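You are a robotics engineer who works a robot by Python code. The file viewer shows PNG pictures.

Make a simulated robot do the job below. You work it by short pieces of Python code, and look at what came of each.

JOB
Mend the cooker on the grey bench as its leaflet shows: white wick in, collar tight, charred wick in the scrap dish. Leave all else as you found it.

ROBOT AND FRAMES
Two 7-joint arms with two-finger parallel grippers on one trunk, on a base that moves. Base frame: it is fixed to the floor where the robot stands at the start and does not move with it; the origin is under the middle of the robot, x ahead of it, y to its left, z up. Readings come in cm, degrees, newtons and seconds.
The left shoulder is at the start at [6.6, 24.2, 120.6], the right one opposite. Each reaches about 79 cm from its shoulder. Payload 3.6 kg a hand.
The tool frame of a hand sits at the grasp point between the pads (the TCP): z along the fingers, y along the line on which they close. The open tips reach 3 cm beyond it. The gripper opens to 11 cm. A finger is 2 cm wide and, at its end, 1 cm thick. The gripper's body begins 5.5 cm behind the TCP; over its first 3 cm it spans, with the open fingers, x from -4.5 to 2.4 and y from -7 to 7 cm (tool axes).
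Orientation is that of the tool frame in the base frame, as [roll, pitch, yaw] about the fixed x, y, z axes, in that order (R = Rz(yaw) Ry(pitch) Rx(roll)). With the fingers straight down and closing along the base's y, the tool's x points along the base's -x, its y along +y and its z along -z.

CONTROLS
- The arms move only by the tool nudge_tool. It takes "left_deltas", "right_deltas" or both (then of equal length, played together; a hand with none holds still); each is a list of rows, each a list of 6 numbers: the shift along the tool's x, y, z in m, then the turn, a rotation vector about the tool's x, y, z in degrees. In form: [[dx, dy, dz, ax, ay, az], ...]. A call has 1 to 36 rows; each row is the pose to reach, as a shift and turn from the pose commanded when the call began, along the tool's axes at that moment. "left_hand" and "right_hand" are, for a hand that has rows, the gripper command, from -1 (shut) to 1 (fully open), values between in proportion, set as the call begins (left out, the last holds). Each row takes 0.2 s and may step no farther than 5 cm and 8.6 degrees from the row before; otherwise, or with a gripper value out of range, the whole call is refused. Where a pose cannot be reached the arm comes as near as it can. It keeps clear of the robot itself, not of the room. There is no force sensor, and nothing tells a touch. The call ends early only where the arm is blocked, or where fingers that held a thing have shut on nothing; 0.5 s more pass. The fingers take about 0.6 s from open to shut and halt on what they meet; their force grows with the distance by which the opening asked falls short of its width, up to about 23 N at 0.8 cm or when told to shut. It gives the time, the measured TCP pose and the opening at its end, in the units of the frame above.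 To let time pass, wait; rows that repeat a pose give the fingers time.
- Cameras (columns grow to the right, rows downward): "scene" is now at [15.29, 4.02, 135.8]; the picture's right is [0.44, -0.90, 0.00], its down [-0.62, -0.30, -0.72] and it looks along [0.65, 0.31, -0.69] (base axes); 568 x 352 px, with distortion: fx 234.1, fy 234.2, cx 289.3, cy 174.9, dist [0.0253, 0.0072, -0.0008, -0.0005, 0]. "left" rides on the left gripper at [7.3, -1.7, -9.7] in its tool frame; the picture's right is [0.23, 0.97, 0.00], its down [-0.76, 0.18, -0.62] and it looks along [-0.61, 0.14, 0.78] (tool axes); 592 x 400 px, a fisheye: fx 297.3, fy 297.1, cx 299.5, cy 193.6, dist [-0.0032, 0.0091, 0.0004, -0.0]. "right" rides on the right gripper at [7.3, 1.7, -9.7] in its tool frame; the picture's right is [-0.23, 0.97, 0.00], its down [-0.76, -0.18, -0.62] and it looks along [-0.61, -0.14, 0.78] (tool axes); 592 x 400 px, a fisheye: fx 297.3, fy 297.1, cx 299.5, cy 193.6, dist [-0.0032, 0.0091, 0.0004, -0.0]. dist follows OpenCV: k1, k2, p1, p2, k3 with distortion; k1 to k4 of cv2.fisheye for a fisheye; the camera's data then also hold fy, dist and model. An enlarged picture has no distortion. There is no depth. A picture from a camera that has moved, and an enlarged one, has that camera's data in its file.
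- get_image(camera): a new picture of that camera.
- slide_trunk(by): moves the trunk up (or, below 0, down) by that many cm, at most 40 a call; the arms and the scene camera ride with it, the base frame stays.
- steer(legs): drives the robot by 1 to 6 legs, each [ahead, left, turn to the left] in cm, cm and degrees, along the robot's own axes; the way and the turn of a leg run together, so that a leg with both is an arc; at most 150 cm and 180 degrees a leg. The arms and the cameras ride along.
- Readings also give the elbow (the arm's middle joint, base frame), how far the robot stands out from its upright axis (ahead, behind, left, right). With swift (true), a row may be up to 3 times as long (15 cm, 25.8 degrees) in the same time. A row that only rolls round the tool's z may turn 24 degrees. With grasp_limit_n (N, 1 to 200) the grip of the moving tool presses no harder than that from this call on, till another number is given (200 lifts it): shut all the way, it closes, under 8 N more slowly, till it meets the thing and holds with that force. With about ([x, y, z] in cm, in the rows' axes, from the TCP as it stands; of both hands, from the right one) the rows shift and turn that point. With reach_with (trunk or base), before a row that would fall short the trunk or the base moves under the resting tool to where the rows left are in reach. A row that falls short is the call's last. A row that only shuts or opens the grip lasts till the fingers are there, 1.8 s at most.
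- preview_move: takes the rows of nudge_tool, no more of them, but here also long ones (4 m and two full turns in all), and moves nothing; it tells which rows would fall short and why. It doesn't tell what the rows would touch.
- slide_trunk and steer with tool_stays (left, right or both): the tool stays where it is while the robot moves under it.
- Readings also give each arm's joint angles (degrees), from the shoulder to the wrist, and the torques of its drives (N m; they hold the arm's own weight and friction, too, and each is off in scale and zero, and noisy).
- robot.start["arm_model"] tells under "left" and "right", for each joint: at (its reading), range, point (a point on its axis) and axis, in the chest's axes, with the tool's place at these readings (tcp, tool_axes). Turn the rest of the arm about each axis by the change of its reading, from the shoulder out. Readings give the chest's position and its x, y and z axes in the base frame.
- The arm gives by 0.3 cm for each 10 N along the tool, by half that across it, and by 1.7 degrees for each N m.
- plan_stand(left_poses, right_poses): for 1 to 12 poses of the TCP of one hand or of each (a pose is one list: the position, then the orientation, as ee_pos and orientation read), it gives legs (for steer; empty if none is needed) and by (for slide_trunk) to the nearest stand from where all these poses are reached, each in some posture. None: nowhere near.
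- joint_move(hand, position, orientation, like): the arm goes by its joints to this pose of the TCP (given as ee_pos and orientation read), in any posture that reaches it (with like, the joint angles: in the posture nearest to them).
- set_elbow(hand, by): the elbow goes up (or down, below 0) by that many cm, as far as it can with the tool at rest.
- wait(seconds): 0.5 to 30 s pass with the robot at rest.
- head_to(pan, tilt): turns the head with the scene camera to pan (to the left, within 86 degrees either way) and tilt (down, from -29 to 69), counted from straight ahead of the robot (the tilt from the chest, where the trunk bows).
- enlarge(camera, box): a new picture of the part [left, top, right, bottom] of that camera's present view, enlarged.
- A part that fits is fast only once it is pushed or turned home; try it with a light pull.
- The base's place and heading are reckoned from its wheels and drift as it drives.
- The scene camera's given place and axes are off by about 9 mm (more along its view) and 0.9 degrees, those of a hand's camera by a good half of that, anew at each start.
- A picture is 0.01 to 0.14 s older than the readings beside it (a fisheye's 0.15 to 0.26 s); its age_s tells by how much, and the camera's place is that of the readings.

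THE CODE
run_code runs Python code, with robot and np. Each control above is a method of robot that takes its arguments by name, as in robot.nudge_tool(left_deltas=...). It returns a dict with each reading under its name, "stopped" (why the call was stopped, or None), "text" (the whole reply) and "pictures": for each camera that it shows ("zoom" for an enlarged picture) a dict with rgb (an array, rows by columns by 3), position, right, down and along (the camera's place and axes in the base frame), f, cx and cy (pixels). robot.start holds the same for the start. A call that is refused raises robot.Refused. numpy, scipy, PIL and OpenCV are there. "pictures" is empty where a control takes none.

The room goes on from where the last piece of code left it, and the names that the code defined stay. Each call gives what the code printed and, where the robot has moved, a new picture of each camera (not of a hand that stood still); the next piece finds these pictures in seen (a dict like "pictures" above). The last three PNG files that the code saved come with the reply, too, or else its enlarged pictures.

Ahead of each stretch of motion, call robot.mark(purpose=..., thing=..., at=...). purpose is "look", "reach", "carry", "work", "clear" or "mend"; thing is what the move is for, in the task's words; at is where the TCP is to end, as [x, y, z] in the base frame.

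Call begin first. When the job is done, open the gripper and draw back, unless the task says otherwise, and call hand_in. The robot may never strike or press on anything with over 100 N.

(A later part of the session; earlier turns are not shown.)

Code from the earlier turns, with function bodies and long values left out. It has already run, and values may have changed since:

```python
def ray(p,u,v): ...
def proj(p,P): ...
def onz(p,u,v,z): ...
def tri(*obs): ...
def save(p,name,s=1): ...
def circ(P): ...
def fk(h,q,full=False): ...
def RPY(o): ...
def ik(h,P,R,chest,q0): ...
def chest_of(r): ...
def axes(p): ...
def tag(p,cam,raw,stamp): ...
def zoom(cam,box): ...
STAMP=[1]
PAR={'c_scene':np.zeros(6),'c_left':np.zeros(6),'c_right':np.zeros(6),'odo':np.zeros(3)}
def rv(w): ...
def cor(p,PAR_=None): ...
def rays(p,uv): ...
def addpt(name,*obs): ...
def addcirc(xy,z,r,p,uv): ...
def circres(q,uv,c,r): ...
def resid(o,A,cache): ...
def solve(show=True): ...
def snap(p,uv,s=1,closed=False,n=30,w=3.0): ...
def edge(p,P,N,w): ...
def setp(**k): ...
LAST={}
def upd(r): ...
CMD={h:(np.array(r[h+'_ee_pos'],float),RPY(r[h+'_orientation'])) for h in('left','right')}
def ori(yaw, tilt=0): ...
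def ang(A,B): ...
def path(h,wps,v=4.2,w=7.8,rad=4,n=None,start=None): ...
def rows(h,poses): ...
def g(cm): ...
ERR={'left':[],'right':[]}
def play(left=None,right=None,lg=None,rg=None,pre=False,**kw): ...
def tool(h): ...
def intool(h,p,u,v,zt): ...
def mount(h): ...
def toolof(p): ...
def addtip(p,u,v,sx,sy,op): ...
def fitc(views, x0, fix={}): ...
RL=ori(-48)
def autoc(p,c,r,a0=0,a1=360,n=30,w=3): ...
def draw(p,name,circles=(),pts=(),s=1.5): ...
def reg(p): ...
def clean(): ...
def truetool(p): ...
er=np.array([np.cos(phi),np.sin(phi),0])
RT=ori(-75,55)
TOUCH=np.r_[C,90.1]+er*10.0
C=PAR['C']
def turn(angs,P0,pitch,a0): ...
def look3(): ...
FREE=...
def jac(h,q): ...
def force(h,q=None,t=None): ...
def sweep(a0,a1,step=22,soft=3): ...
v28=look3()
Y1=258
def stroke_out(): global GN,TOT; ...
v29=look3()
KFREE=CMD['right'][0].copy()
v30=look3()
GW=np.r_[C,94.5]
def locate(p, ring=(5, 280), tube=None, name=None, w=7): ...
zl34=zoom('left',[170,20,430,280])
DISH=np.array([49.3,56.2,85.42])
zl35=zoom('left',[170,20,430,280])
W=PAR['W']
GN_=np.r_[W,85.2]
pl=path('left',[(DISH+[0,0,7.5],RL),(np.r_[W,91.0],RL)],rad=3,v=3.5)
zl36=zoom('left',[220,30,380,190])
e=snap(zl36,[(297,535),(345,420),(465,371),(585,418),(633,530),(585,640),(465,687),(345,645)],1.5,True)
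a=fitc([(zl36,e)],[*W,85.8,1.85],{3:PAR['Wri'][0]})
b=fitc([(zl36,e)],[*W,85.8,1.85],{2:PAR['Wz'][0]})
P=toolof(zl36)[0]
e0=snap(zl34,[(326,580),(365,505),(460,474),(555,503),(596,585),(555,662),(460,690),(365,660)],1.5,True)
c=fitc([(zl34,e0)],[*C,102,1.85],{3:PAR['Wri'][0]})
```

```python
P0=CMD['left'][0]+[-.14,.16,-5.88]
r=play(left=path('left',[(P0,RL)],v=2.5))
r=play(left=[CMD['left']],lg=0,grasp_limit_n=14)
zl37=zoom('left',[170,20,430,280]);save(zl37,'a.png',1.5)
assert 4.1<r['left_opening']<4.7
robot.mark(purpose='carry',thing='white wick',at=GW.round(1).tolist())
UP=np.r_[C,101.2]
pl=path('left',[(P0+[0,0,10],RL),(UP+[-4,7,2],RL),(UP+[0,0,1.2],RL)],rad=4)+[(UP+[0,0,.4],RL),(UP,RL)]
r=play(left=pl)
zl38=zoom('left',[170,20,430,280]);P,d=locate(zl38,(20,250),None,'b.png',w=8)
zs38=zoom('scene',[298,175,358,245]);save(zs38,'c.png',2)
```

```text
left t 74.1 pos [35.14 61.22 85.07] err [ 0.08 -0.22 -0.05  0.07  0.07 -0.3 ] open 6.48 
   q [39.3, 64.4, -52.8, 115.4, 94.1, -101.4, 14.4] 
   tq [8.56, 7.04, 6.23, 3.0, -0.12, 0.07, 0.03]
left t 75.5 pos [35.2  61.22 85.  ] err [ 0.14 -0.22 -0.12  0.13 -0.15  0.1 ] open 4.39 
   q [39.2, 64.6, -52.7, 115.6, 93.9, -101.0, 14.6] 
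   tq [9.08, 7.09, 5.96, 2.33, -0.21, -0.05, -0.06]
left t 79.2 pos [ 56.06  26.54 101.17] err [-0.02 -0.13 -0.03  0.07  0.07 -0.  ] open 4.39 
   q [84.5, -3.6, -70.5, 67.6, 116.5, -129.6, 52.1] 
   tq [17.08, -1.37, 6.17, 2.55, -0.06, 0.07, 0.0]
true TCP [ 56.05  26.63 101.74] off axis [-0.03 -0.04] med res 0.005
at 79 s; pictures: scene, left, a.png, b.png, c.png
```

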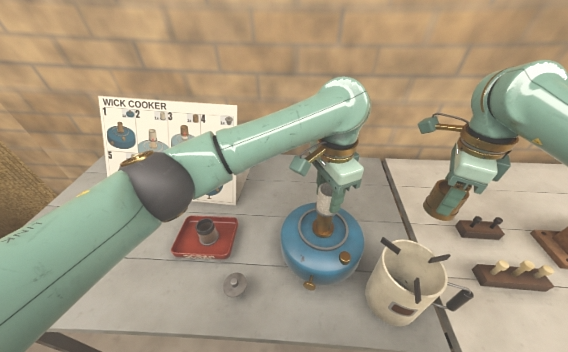

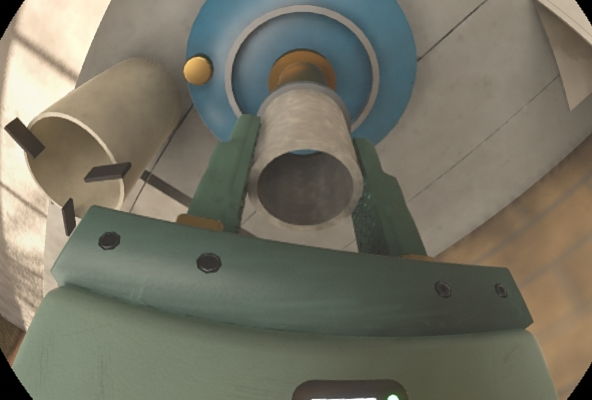

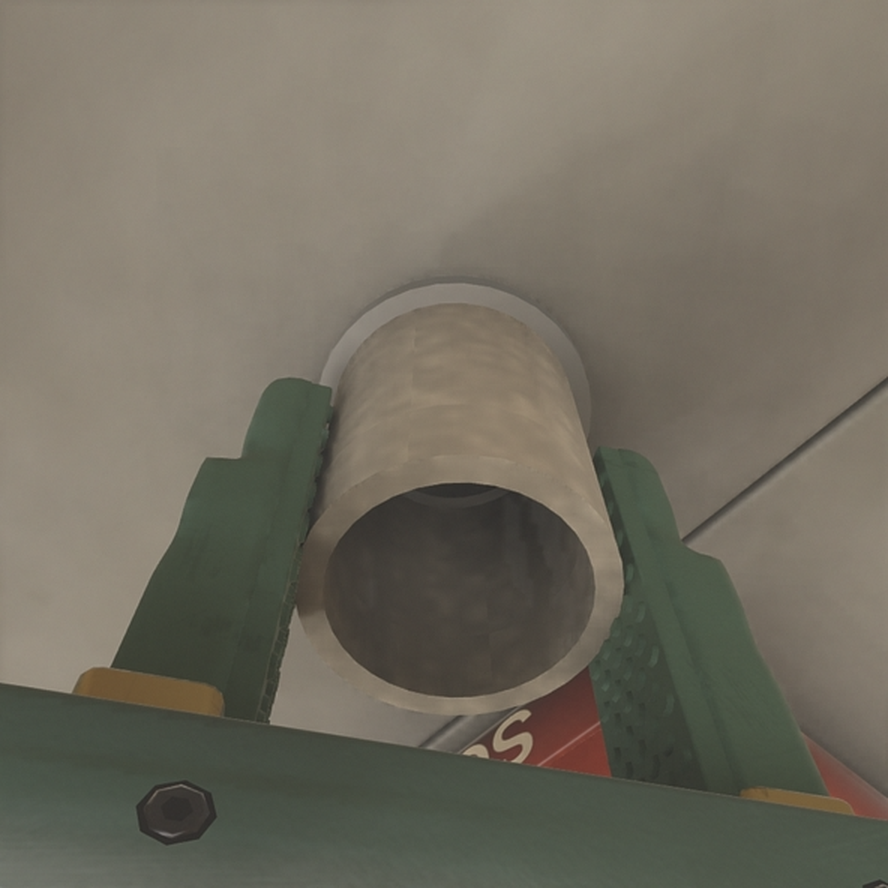

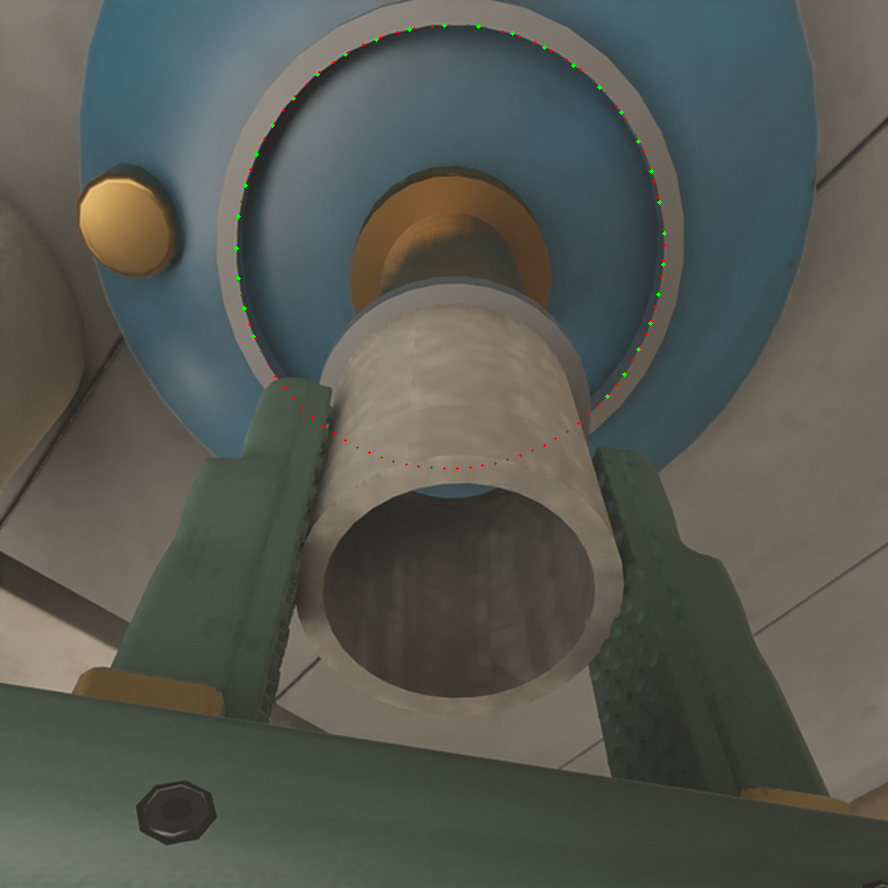

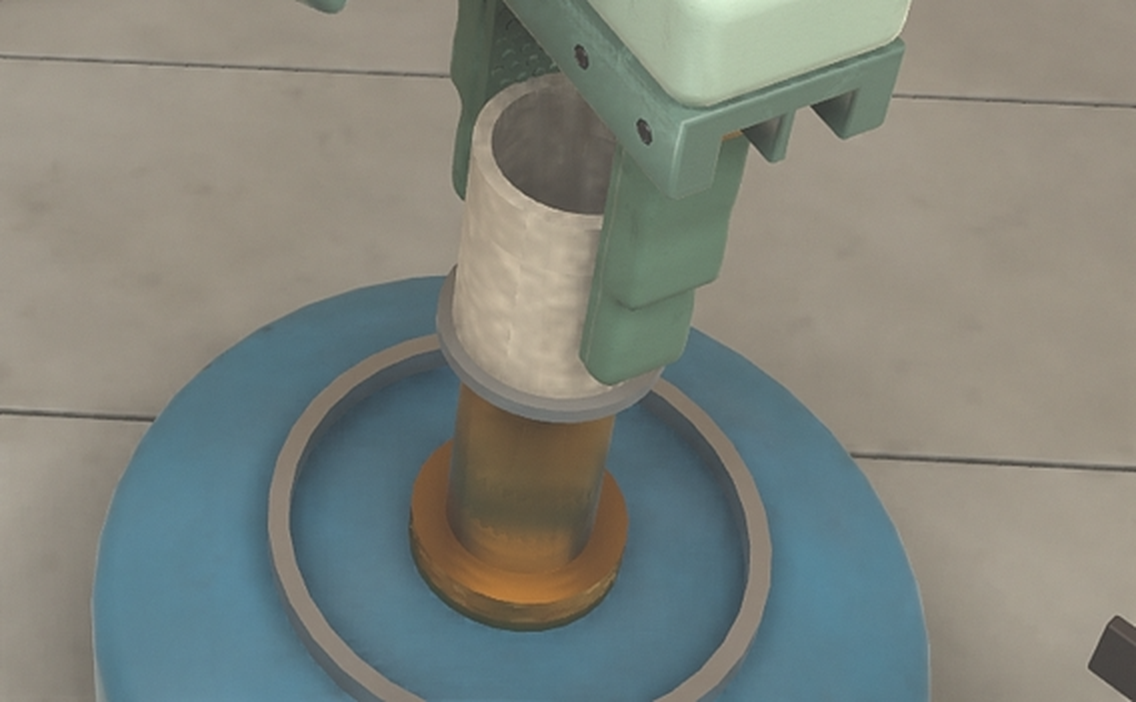

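```python
zl38=zoom('left',[170,20,430,280]);P,d=locate(zl38,(20,250),None,'b.png',w=8)
e1=snap(zl38,[(323,588),(365,513),(460,483),(555,515),(595,590),(555,668),(460,697),(365,668)],1.5,True)
c=fitc([(zl38,e1)],[*C,102,1.85],{3:PAR['Wri'][0]});off=c[0][:3]-toolof(zl38)[0];print('white in hand',off.round(2),'wick off axis',(P[:2]+off[:2]-C).round(2))
zs38=zoom('scene',[298,175,358,245])
def ringscene(p):
    e=np.vstack([autoc(p,np.r_[C,PAR['ringz']],PAR['ringri'][0],45,320,n=40,w=3)]);return fitc([(p,e)],[*C,PAR['ringz'][0],5.58],{2:PAR['ringz'][0]})
rc=ringscene(zs38);print('ring by scene',rc)
zt=P[2]+off[2]
e2=snap(zs38,[(550,88),(510,105),(491,142),(505,178),(545,205),(600,214)],2,w=2)
print('wick top by scene',fitc([(zs38,e2)],[*C,zt,1.85],{2:zt,3:1.85}))
draw(zs38,'c.png',[(np.r_[rc[0][:2],zt],1.85),(np.r_[rc[0][:2],zt-5.65],2.56),(np.r_[rc[0][:2],PAR['Tz']],1.68)],[e2],s=2.5)
```

```text
true TCP [ 56.05  26.63 101.74] off axis [-0.03 -0.04] med res 0.004
white in hand [-0.05  0.03  0.73] wick off axis [-0.08 -0.01]
ring by scene (array([56.08, 26.65, 88.84,  5.59]), 0.007)
wick top by scene (array([ 55.45,  26.55, 102.47,   1.85]), 0.008)
at 79 s; pictures: b.png, c.png
```

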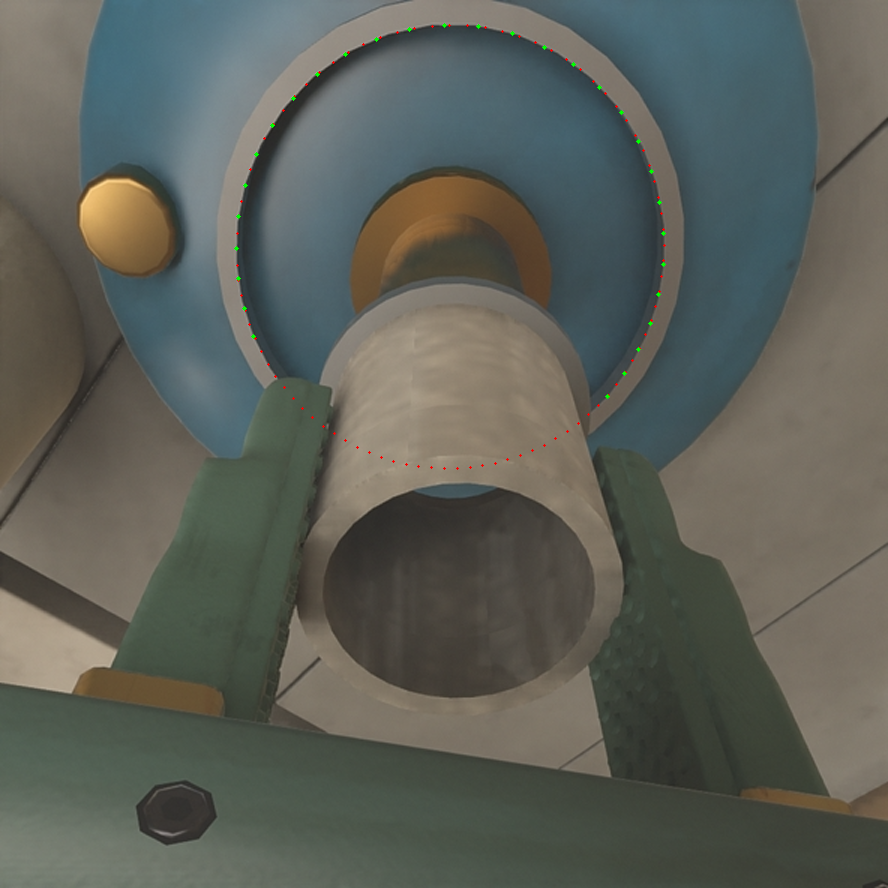

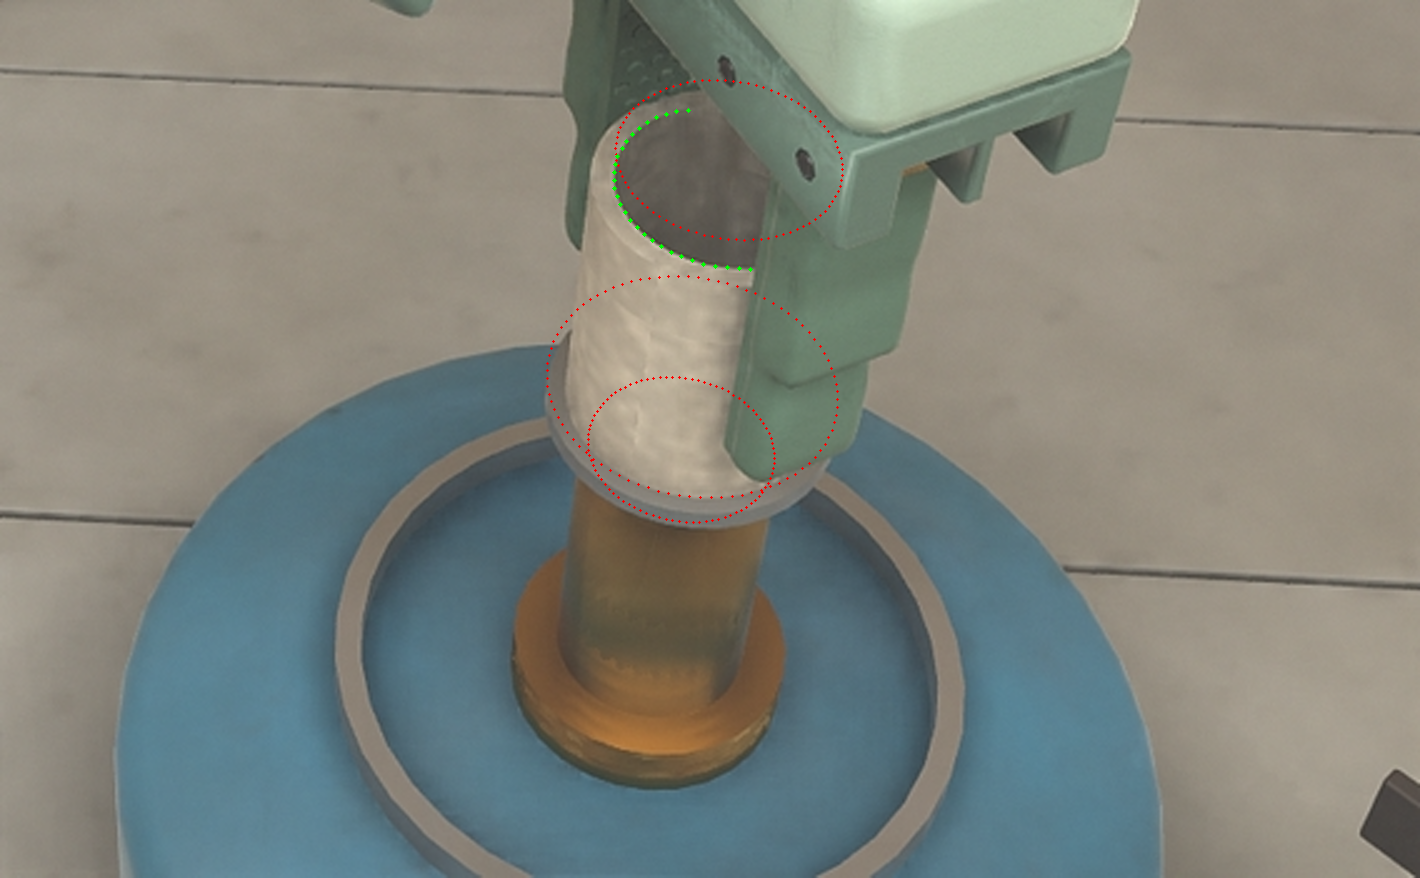

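```python
def settle():
    r=robot.wait(seconds=0.5);upd(r);STAMP[0]+=1;return r
r=settle();print(r['left_ee_pos'])
zl38=zoom('left',[170,20,430,280]);P,d=locate(zl38,(20,250),None,'b.png',w=8)
print('wick off axis',(P[:2]+off[:2]-C).round(2))
zs38=zoom('scene',[298,175,358,245]);rc=ringscene(zs38);print(rc)
zt=P[2]+off[2]
e2=snap(zs38,[(550,88),(510,105),(491,142),(505,178),(545,205),(600,214)],2,w=2)
print('wick top by scene',fitc([(zs38,e2)],[*C,zt,1.85],{2:zt,3:1.85}))
draw(zs38,'c.png',[(np.r_[rc[0][:2],zt],1.85),(np.r_[rc[0][:2],zt-5.65],2.56),(np.r_[rc[0][:2],PAR['Tz']],1.68)],[e2],s=2.5)
```

```text
[56.07, 26.56, 101.18]
true TCP [ 55.97  26.65 101.32] off axis [-0.11 -0.02] med res 0.006
wick off axis [-0.16  0.01]
(array([56.08, 26.66, 88.84,  5.59]), 0.007)
wick top by scene (array([ 55.89,  26.62, 102.05,   1.85]), 0.01)
at 80 s; pictures: scene, b.png, c.png
```

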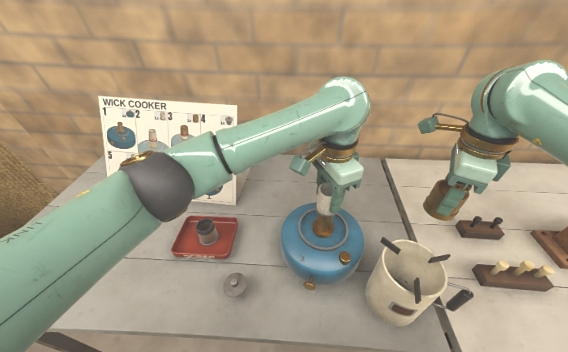

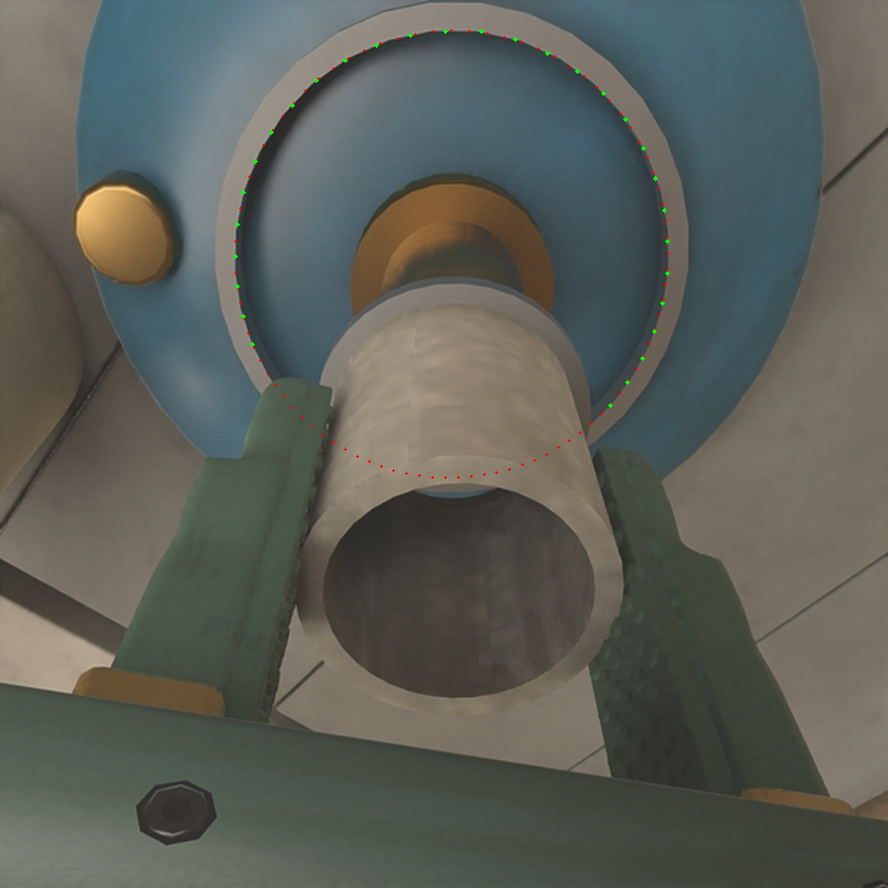

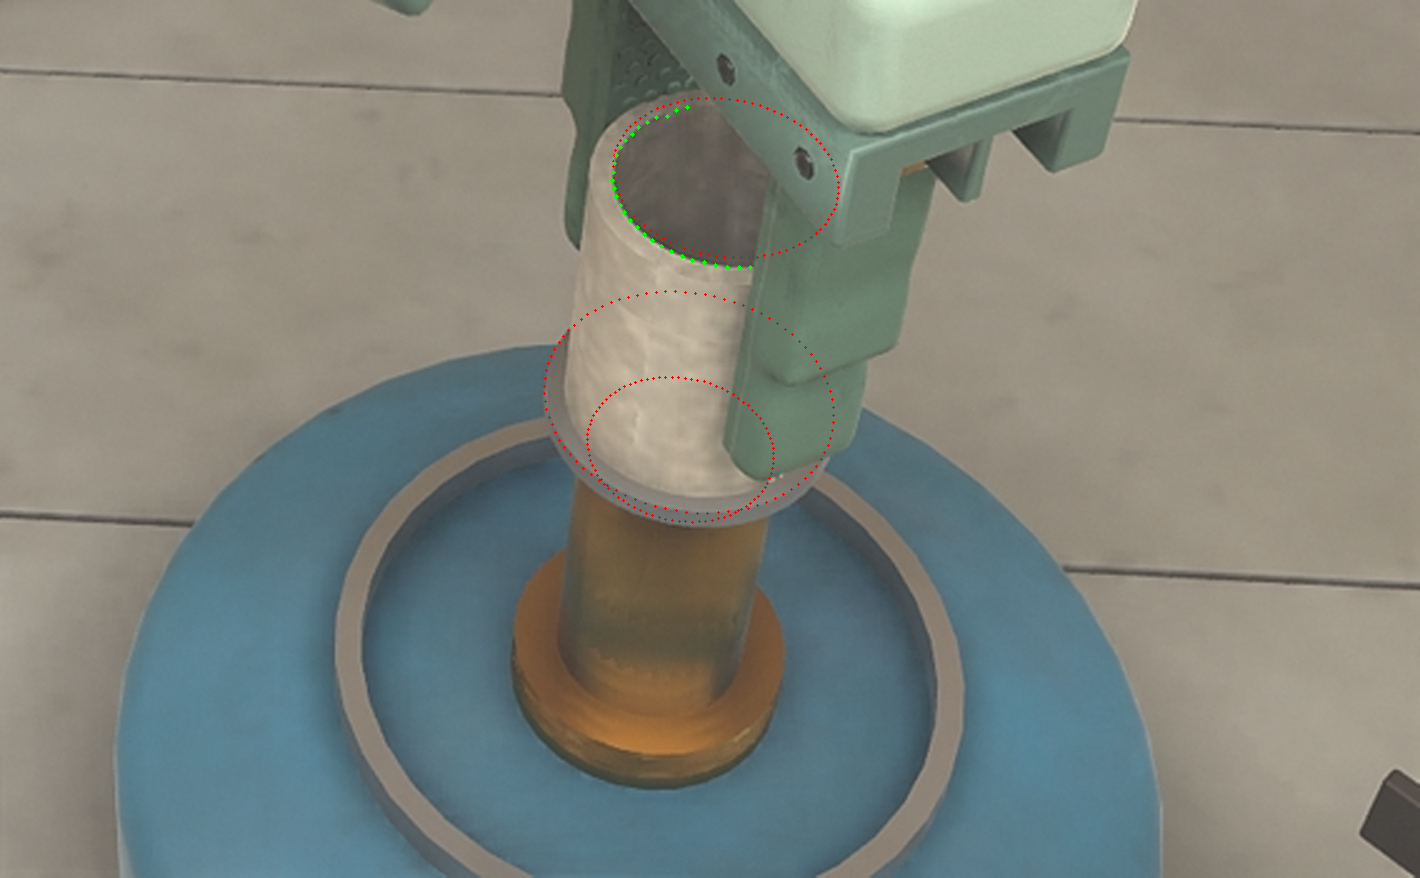

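```python
xy=CMD['left'][0][:2]+[.17,.01]
r=play(left=[(np.r_[xy,z],RL) for z in (100.8,100.3,99.9,99.5,99.1)]);F=force('left')[0];print(F)
if F[2]>-6 and ERR['left'][-1][2]<.25:
    r=play(left=[(np.r_[xy,z],RL) for z in (98.3,97.1,95.9,95,94.5,94.25,94.1)]);print(force('left'))
zl39=zoom('left',[170,20,430,280]);save(zl39,'a.png',1.5)
zs39=zoom('scene',[298,190,358,255]);save(zs39,'b.png',2)
```

```text
left t 80.9 pos [56.23 26.59 99.84] err [-0.02 -0.09  0.74  0.27 -0.16 -0.1 ] open 4.4 
   q [82.1, -4.6, -69.2, 66.0, 113.1, -129.5, 50.2] 
   tq [6.67, -2.07, 0.75, 0.65, 0.43, 0.5, 0.06]
[  0.3  -3.6 -22.3]
at 81 s; pictures: scene, left, a.png, b.png
```

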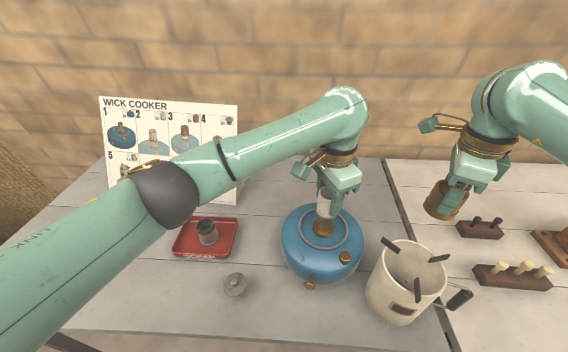

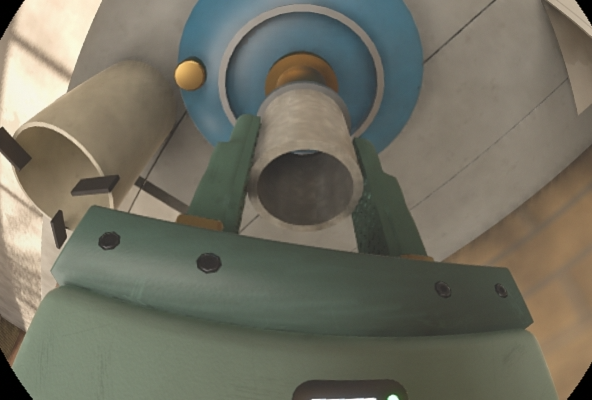

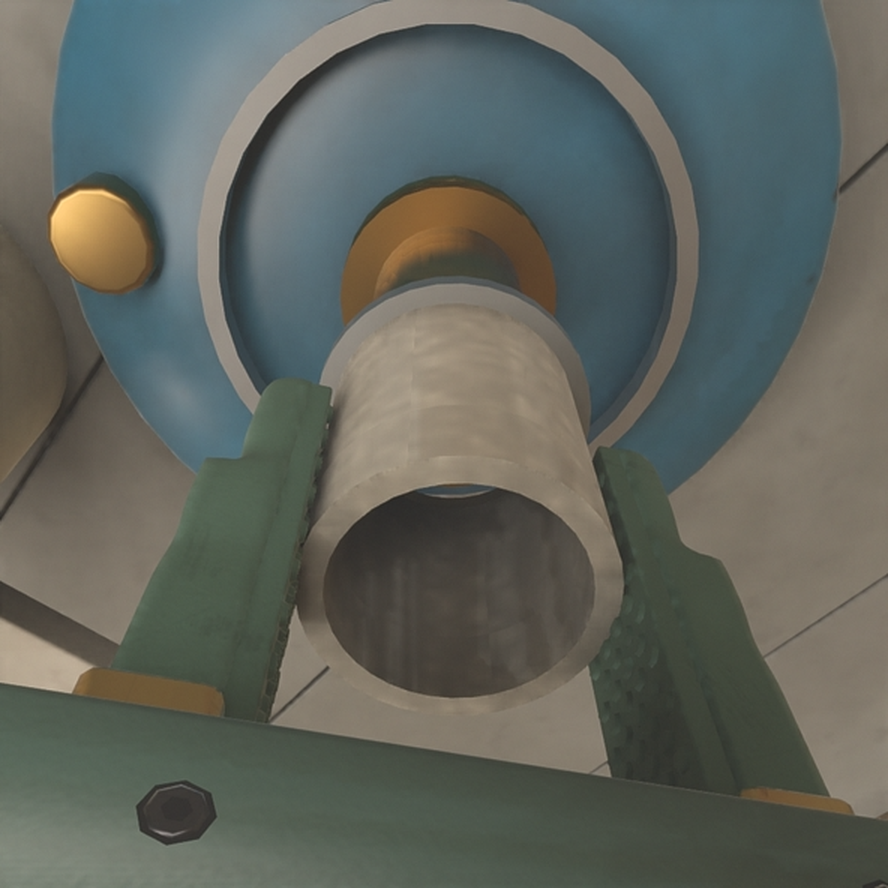

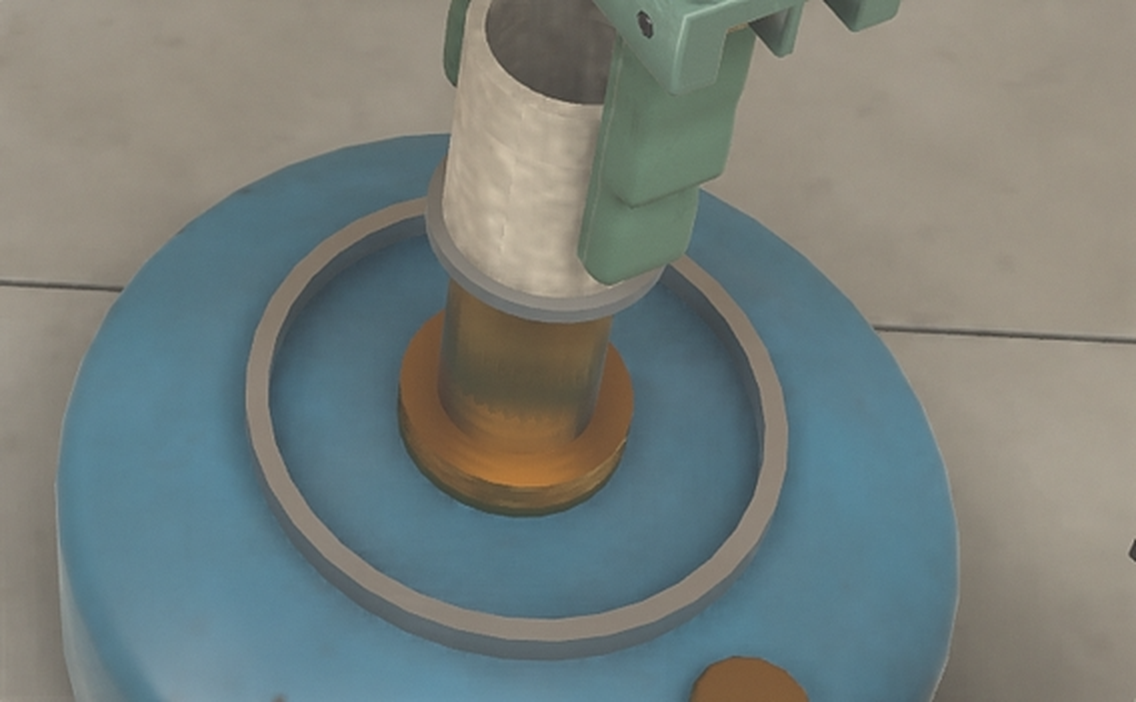

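```python
P,d=locate(zl39,(20,250),None,None,w=8);print('wick off axis (hand cam)',(P[:2]+off[:2]-C).round(2))
zs40=zoom('scene',[298,175,358,245]);rc=ringscene(zs39);print(rc)
zt=P[2]+off[2];print(zt)
fb=snap(zs39,[(425,222),(440,265),(480,300),(555,322),(620,311),(660,278)],2,w=2)
for z in (94.9,95.02): print('flange bottom',fitc([(zs39,fb)],[*C,z,2.56],{2:z}),fitc([(zs39,fb)],[*C,z,2.56],{2:z,3:2.58}))
bt=snap(zs39,[(435,318),(405,355),(399,395),(420,445),(470,478),(520,486),(585,472),(625,432),(634,395),(615,348)],2,w=2)
print('boss top',fitc([(zs39,bt)],[*C,89.3,2.6],{0:rc[0][0]}))
z=zoom('left',[275,125,335,185]);save(z,'a.png',1.5);zl40=z
draw(zs39,'c.png',[(np.r_[rc[0][:2],95.02],2.58),(np.r_[rc[0][:2],PAR['Tz']],1.68)],[fb,bt],s=2.5)
```

```text
true TCP [56.2  26.58 99.99] off axis [ 0.12 -0.1 ] med res 0.005
wick off axis (hand cam) [ 0.07 -0.07]
(array([56.06, 26.65, 88.84,  5.59]), 0.008)
100.71799970842235
flange bottom (array([56.16, 26.57, 94.9 ,  2.58]), 0.004) (array([56.16, 26.57, 94.9 ,  2.58]), 0.004)
flange bottom (array([56.06, 26.57, 95.02,  2.57]), 0.004) (array([56.07, 26.57, 95.02,  2.58]), 0.005)
boss top (array([56.06, 26.67, 89.21,  2.63]), 0.041)
at 81 s; pictures: a.png, c.png
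```

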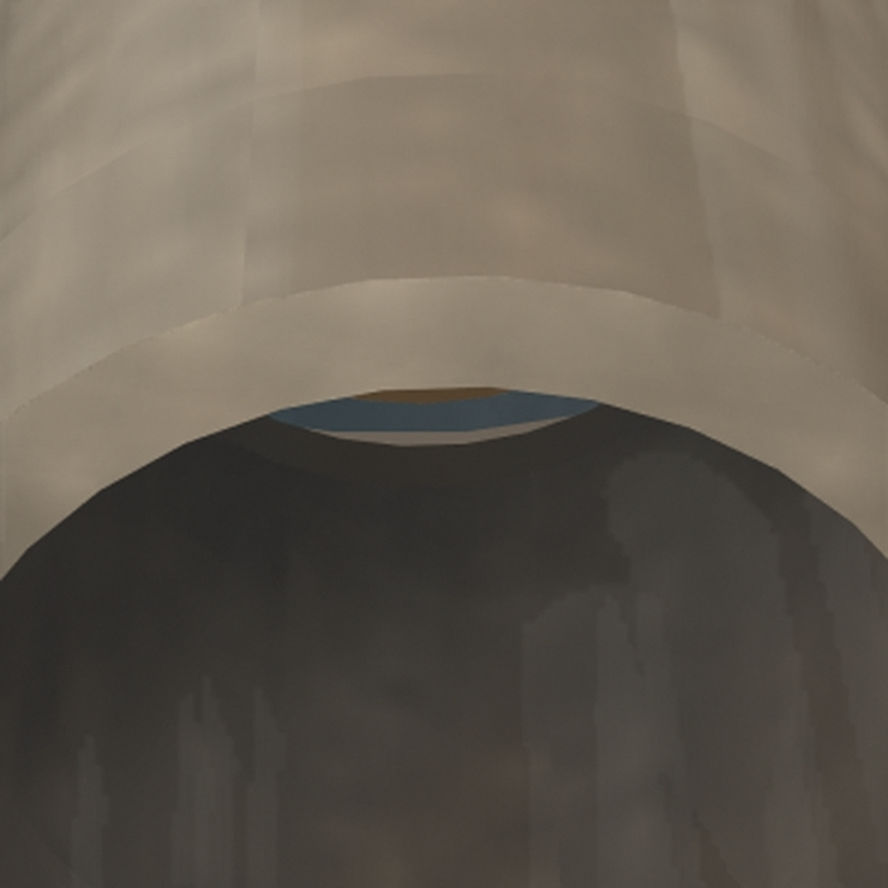

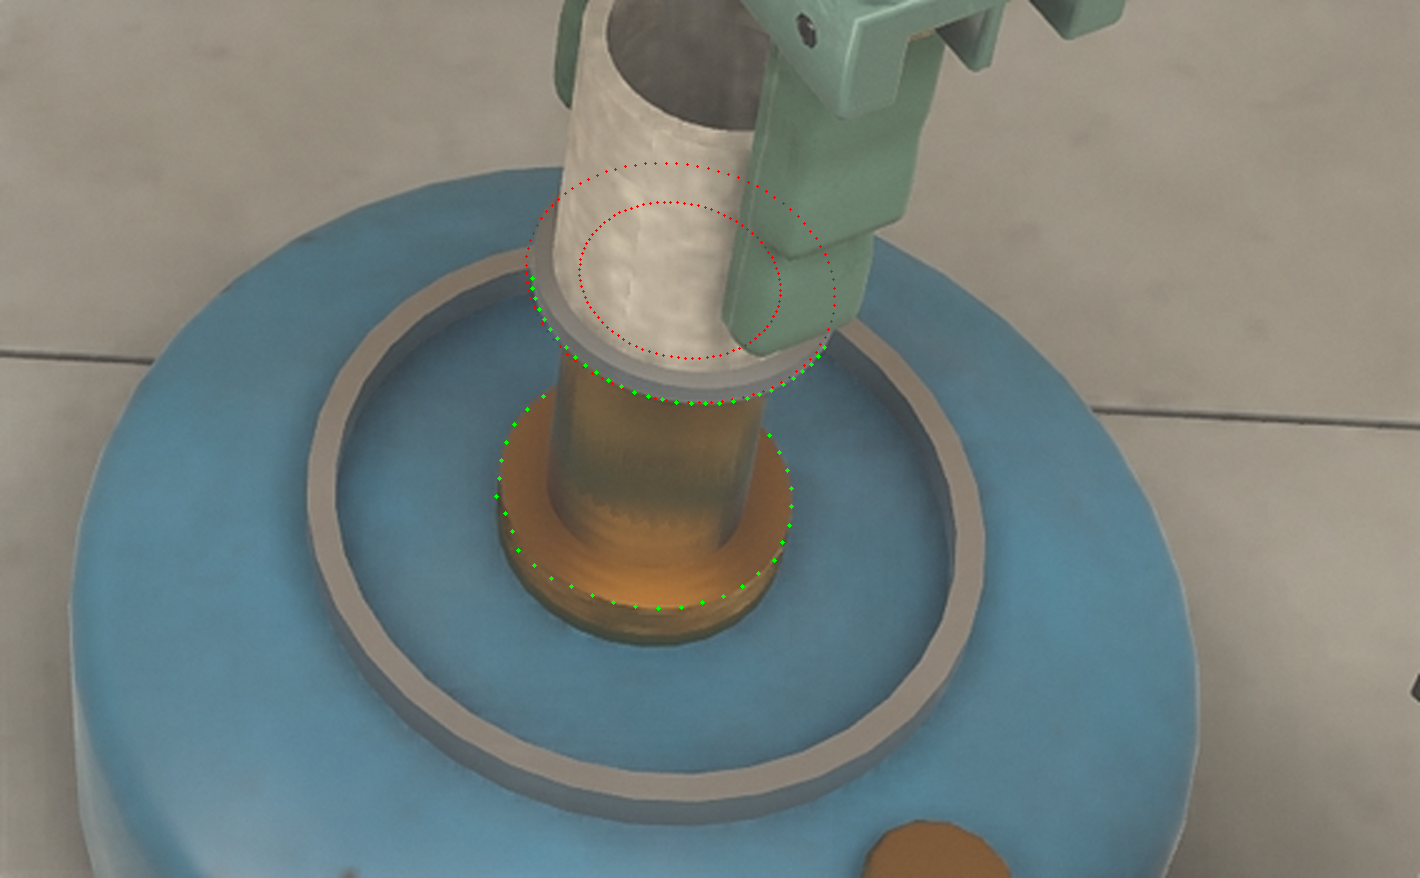

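```python
q=cor(zl40);print(onz(q,422/1.5,403/1.5,94.9)-onz(q,433/1.5,446/1.5,94.9))
xy=xy+[-.08,.10]
r=play(left=[(np.r_[xy,z],RL) for z in (100.05,100.05,99.8,99.5)]);F=force('left')[0];print(F)
ok=F[2]>-6 and ERR['left'][-1][2]<.25
if ok:
    r=play(left=[(np.r_[xy,z],RL) for z in (99,98.2,97.1,95.9,95,94.5,94.2,94.0)]);print(force('left'))
zl39=zoom('left',[170,20,430,280]);save(zl39,'a.png',1.5)
zs39=zoom('scene',[298,190,358,255]);save(zs39,'b.png',2)
```

```text
[-0.24136586  0.0970094   0.        ]
left t 82.0 pos [56.27 26.72 99.47] err [ 0.1  -0.06 -0.03  0.14 -0.01  0.2 ] open 4.37 
   q [81.8, -3.9, -69.5, 67.0, 113.0, -129.1, 50.6] 
   tq [16.66, -2.36, 6.01, 2.9, -0.1, 0.06, -0.02]
[-1.9 -0.   0.6]
left t 83.8 pos [56.23 26.63 94.18] err [ 0.06 -0.15  0.18  0.05 -0.36  0.  ] open 4.37 
   q [75.8, -4.2, -70.1, 65.4, 103.3, -122.7, 44.6] 
   tq [13.13, -2.51, 4.39, 2.61, 0.05, 0.29, -0.07]
(array([-2.2, -0.3, -5.7]), array([-3.41,  0.24, -1.34, -0.51,  0.06,  0.29, -0.07]))
at 84 s; pictures: scene, left, a.png, b.png
```

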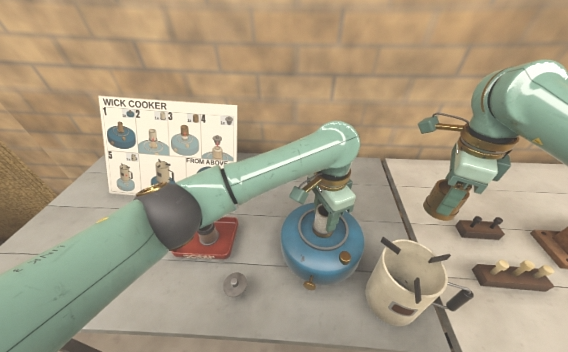

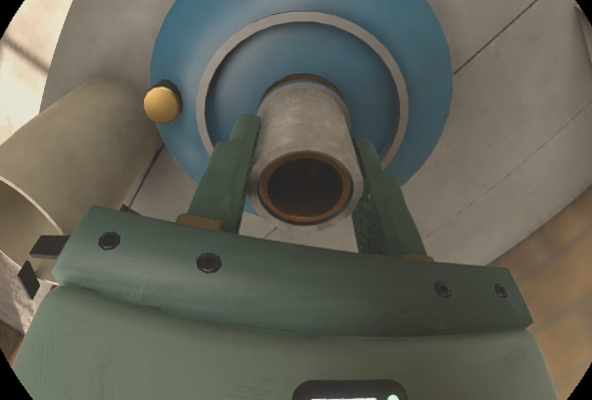

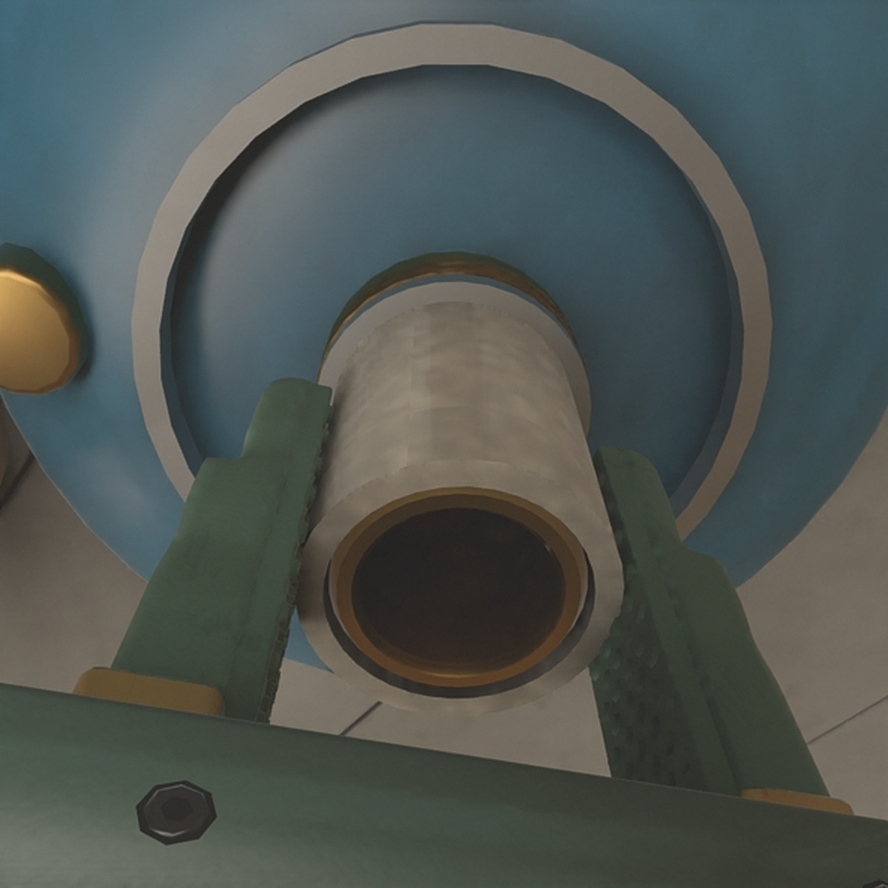

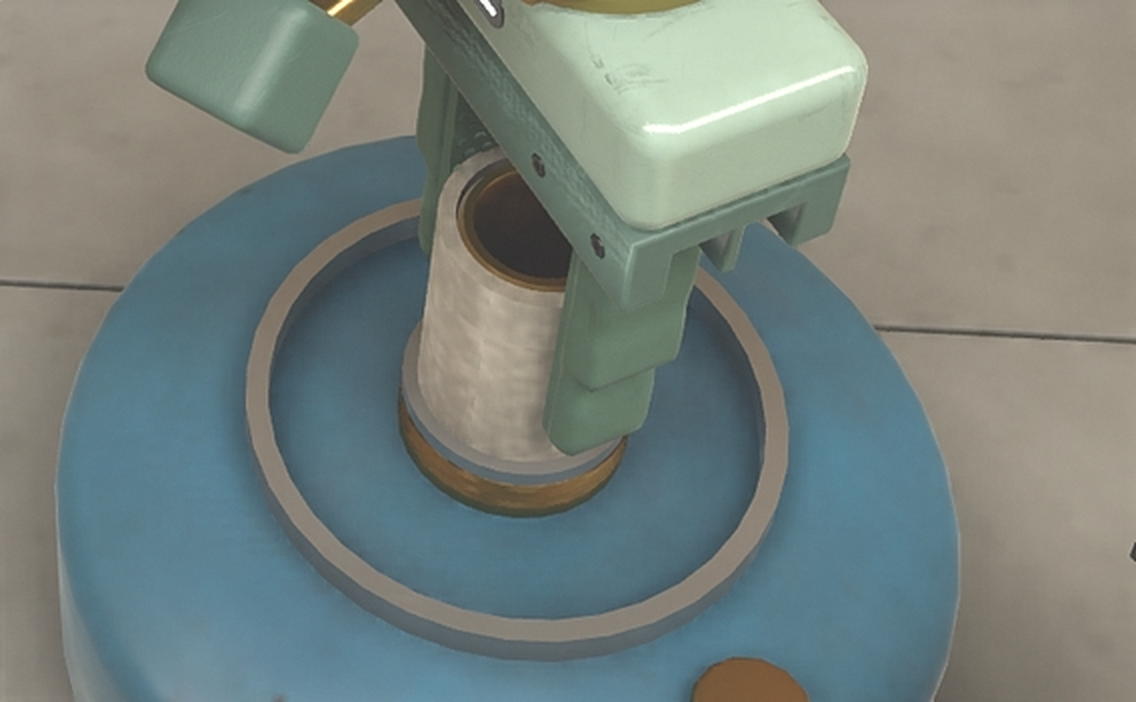

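```python
e1=snap(zl39,[(325,570),(323,595),(335,635),(365,668),(410,690),(460,697),(510,690),(555,668),(585,632),(595,590),(592,565)],1.5,w=2)
ti=snap(zl39,[(352,588),(383,530),(460,508),(535,532),(565,590),(535,650),(460,676),(383,650)],1.5,True,w=2)
a=fitc([(zl39,e1)],[*C,95,1.85],{2:95.0});b=fitc([(zl39,ti)],[*C,95,1.45],{2:95.0});print(a,b,a[0]-b[0])
draw(zl39,'a.png',[],[e1,ti])
fb=snap(zs39,[(403,405),(420,440),(465,472),(520,485),(560,481),(600,460)],2,w=2)
print(fitc([(zs39,fb)],[*C,89.25,2.58],{2:89.25,3:2.58}),ringscene(zs39))
```

```text
(array([56.02, 26.64, 95.  ,  1.85]), 0.003) (array([55.95, 26.67, 95.  ,  1.45]), 0.007) [ 0.07 -0.03  0.    0.4 ]
(array([56.04, 26.68, 89.25,  2.58]), 0.017) (array([56.07, 26.65, 88.84,  5.59]), 0.007)
at 84 s; pictures: a.png
```

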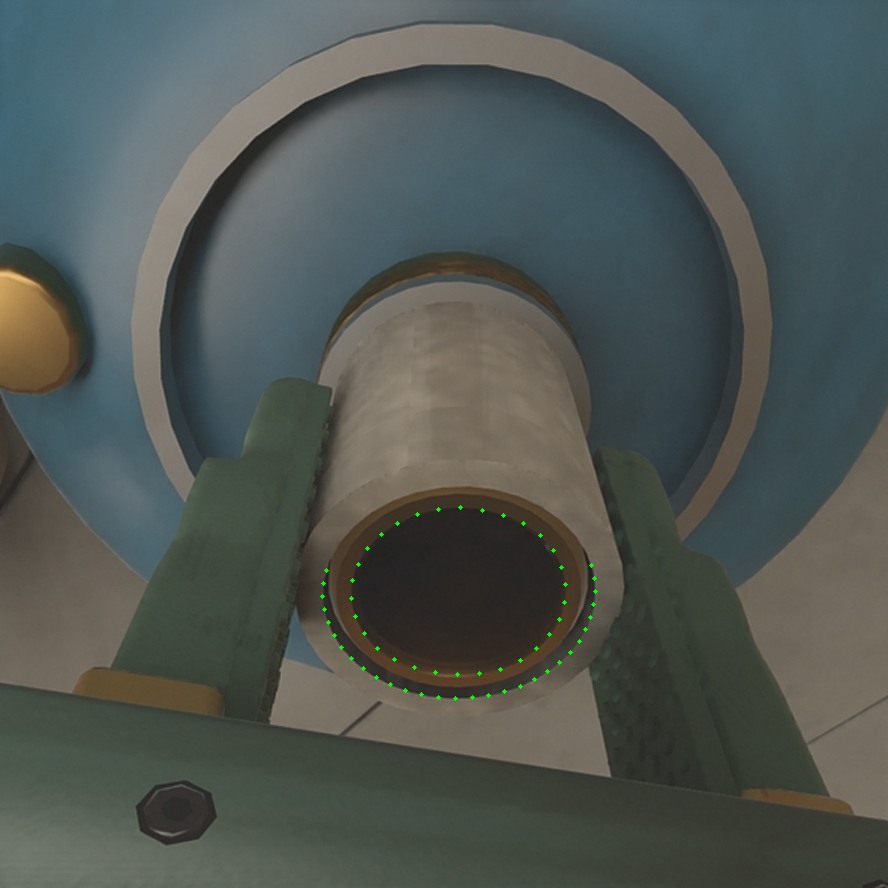

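```python
robot.mark(purpose='clear',thing='white wick',at=(TOUCH+[0,0,.4]).round(1).tolist())
r=play(left=[(np.r_[xy,94.2],RL)],lg=6.3,grasp_limit_n=200)
CMD['left']=(CMD['left'][0]+[.02,-.08,0],CMD['left'][1])
robot.mark(purpose='carry',thing='collar',at=(KFREE-[0,0,.4]).round(1).tolist())
pl=path('left',[(np.r_[C,100.5],RL),(np.r_[C,101.5]+er*5,ori(-56,15)),(TOUCH+er*1+[0,0,5],ori(-72,48)),(TOUCH+[0,0,.4],RT)],rad=2)
KUP=KFREE+[0,0,7.2]
pr=path('right',[(KUP+[.3,-1.5,1.5],ori(Y1)),(KUP,ori(Y1))],n=11,rad=2)
pr=[CMD['right']]*(len(pl)-10)+pr
for i,a in enumerate(pr): print(pl[min(i,len(pl)-1)][0].round(1),a[0].round(1))
play(left=pl,right=pr,pre=True)
```

```text
left t 84.6 pos [56.4  26.78 94.11] err [ 0.23 -0.   -0.09 -0.15 -0.13 -0.  ] open 6.28 
   q [75.7, -4.2, -70.0, 65.1, 103.4, -122.6, 44.3] 
   tq [16.11, -2.57, 5.57, 3.28, 0.0, 0.01, 0.01]
[56.2 26.7 95.7] [ 61.    4.  103.5]
[56.1 26.7 98.7] [ 61.    4.  103.5]
[ 55.8  27.8 100.7] [ 60.8   5.  103.5]
[ 55.2  29.9 101.2] [ 60.4   6.9 103.4]
[ 54.7  31.7 101.1] [ 59.8   9.5 103.4]
[54.4 32.9 99.9] [ 59.3  12.  103.4]
[54.1 34.  98.7] [ 58.7  14.6 103.3]
[53.8 35.2 97.4] [ 58.2  17.1 103.3]
[53.5 36.3 96.1] [ 57.6  19.7 103.2]
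[53.3 37.  94.2] [ 57.1  22.2 103.2]
[53.4 36.6 91.8] [ 56.6  24.7 102.9]
[53.5 36.3 90.5] [ 56.3  26.1 102.2]
[53.5 36.3 90.5] [ 56.1  26.7 101.6]
13 rows: every row is in reach
at 85 s; pictures: scene, left
```

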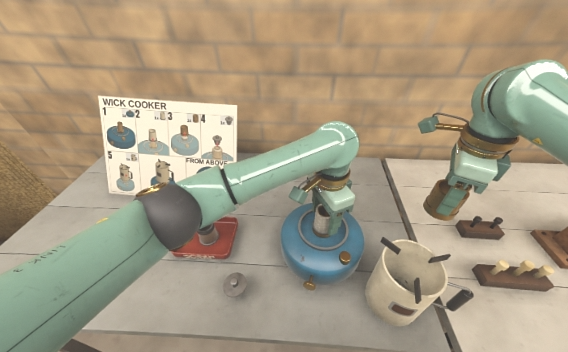

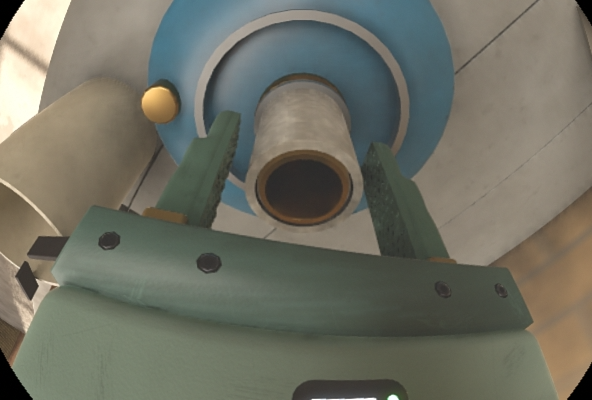

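```python
pr+=[(KUP-[0,0,.1],ori(Y1))];pl+=[(TOUCH+[0,0,.3],RT)]
r=play(left=pl,right=pr)
zr41=zoom('right',[170,30,430,290]);P,d=locate(zr41,(-50,170),None,'a.png',w=8)
P30,d30=locate(v30[0],(-50,170),None,None,w=8);P29,d29=locate(v29[0],(-30,160),(0,360),None,w=8);P28,d28=locate(v28[0],(-30,160),(0,360),None,w=8)
zs41=zoom('scene',[298,175,358,245]);save(zs41,'b.png',2)
```

```text
left t 87.8 pos [53.42 36.32 90.35] err [-0.06  0.03 -0.05  0.08  0.08 -0.18] open 6.28 
   q [37.9, 17.1, -28.7, 86.8, 103.7, -92.2, -32.1] 
   tq [13.5, 0.7, 3.77, 5.96, 0.52, 0.59, 0.04]
right t 87.8 pos [ 56.16  26.78 101.46] err [ 0.02  0.07 -0.06 -0.2   0.04  0.  ] open 5.53 
   q [81.0, 14.2, -66.6, 85.1, 123.2, -136.6, -128.3] 
   tq [16.01, -0.25, 7.91, 2.15, 0.02, 0.07, 0.01]
true TCP [ 56.19  26.74 101.55] off axis [0.11 0.07] med res 0.005
true TCP [ 56.02  26.66 102.76] off axis [-0.05 -0.01] med res 0.005
true TCP [56.03 26.66 94.38] off axis [-0.05 -0.02] med res 0.005
true TCP [56.09 26.69 93.94] off axis [0.01 0.02] med res 0.006
at 88 s; pictures: scene, right, left, a.png, b.png
```

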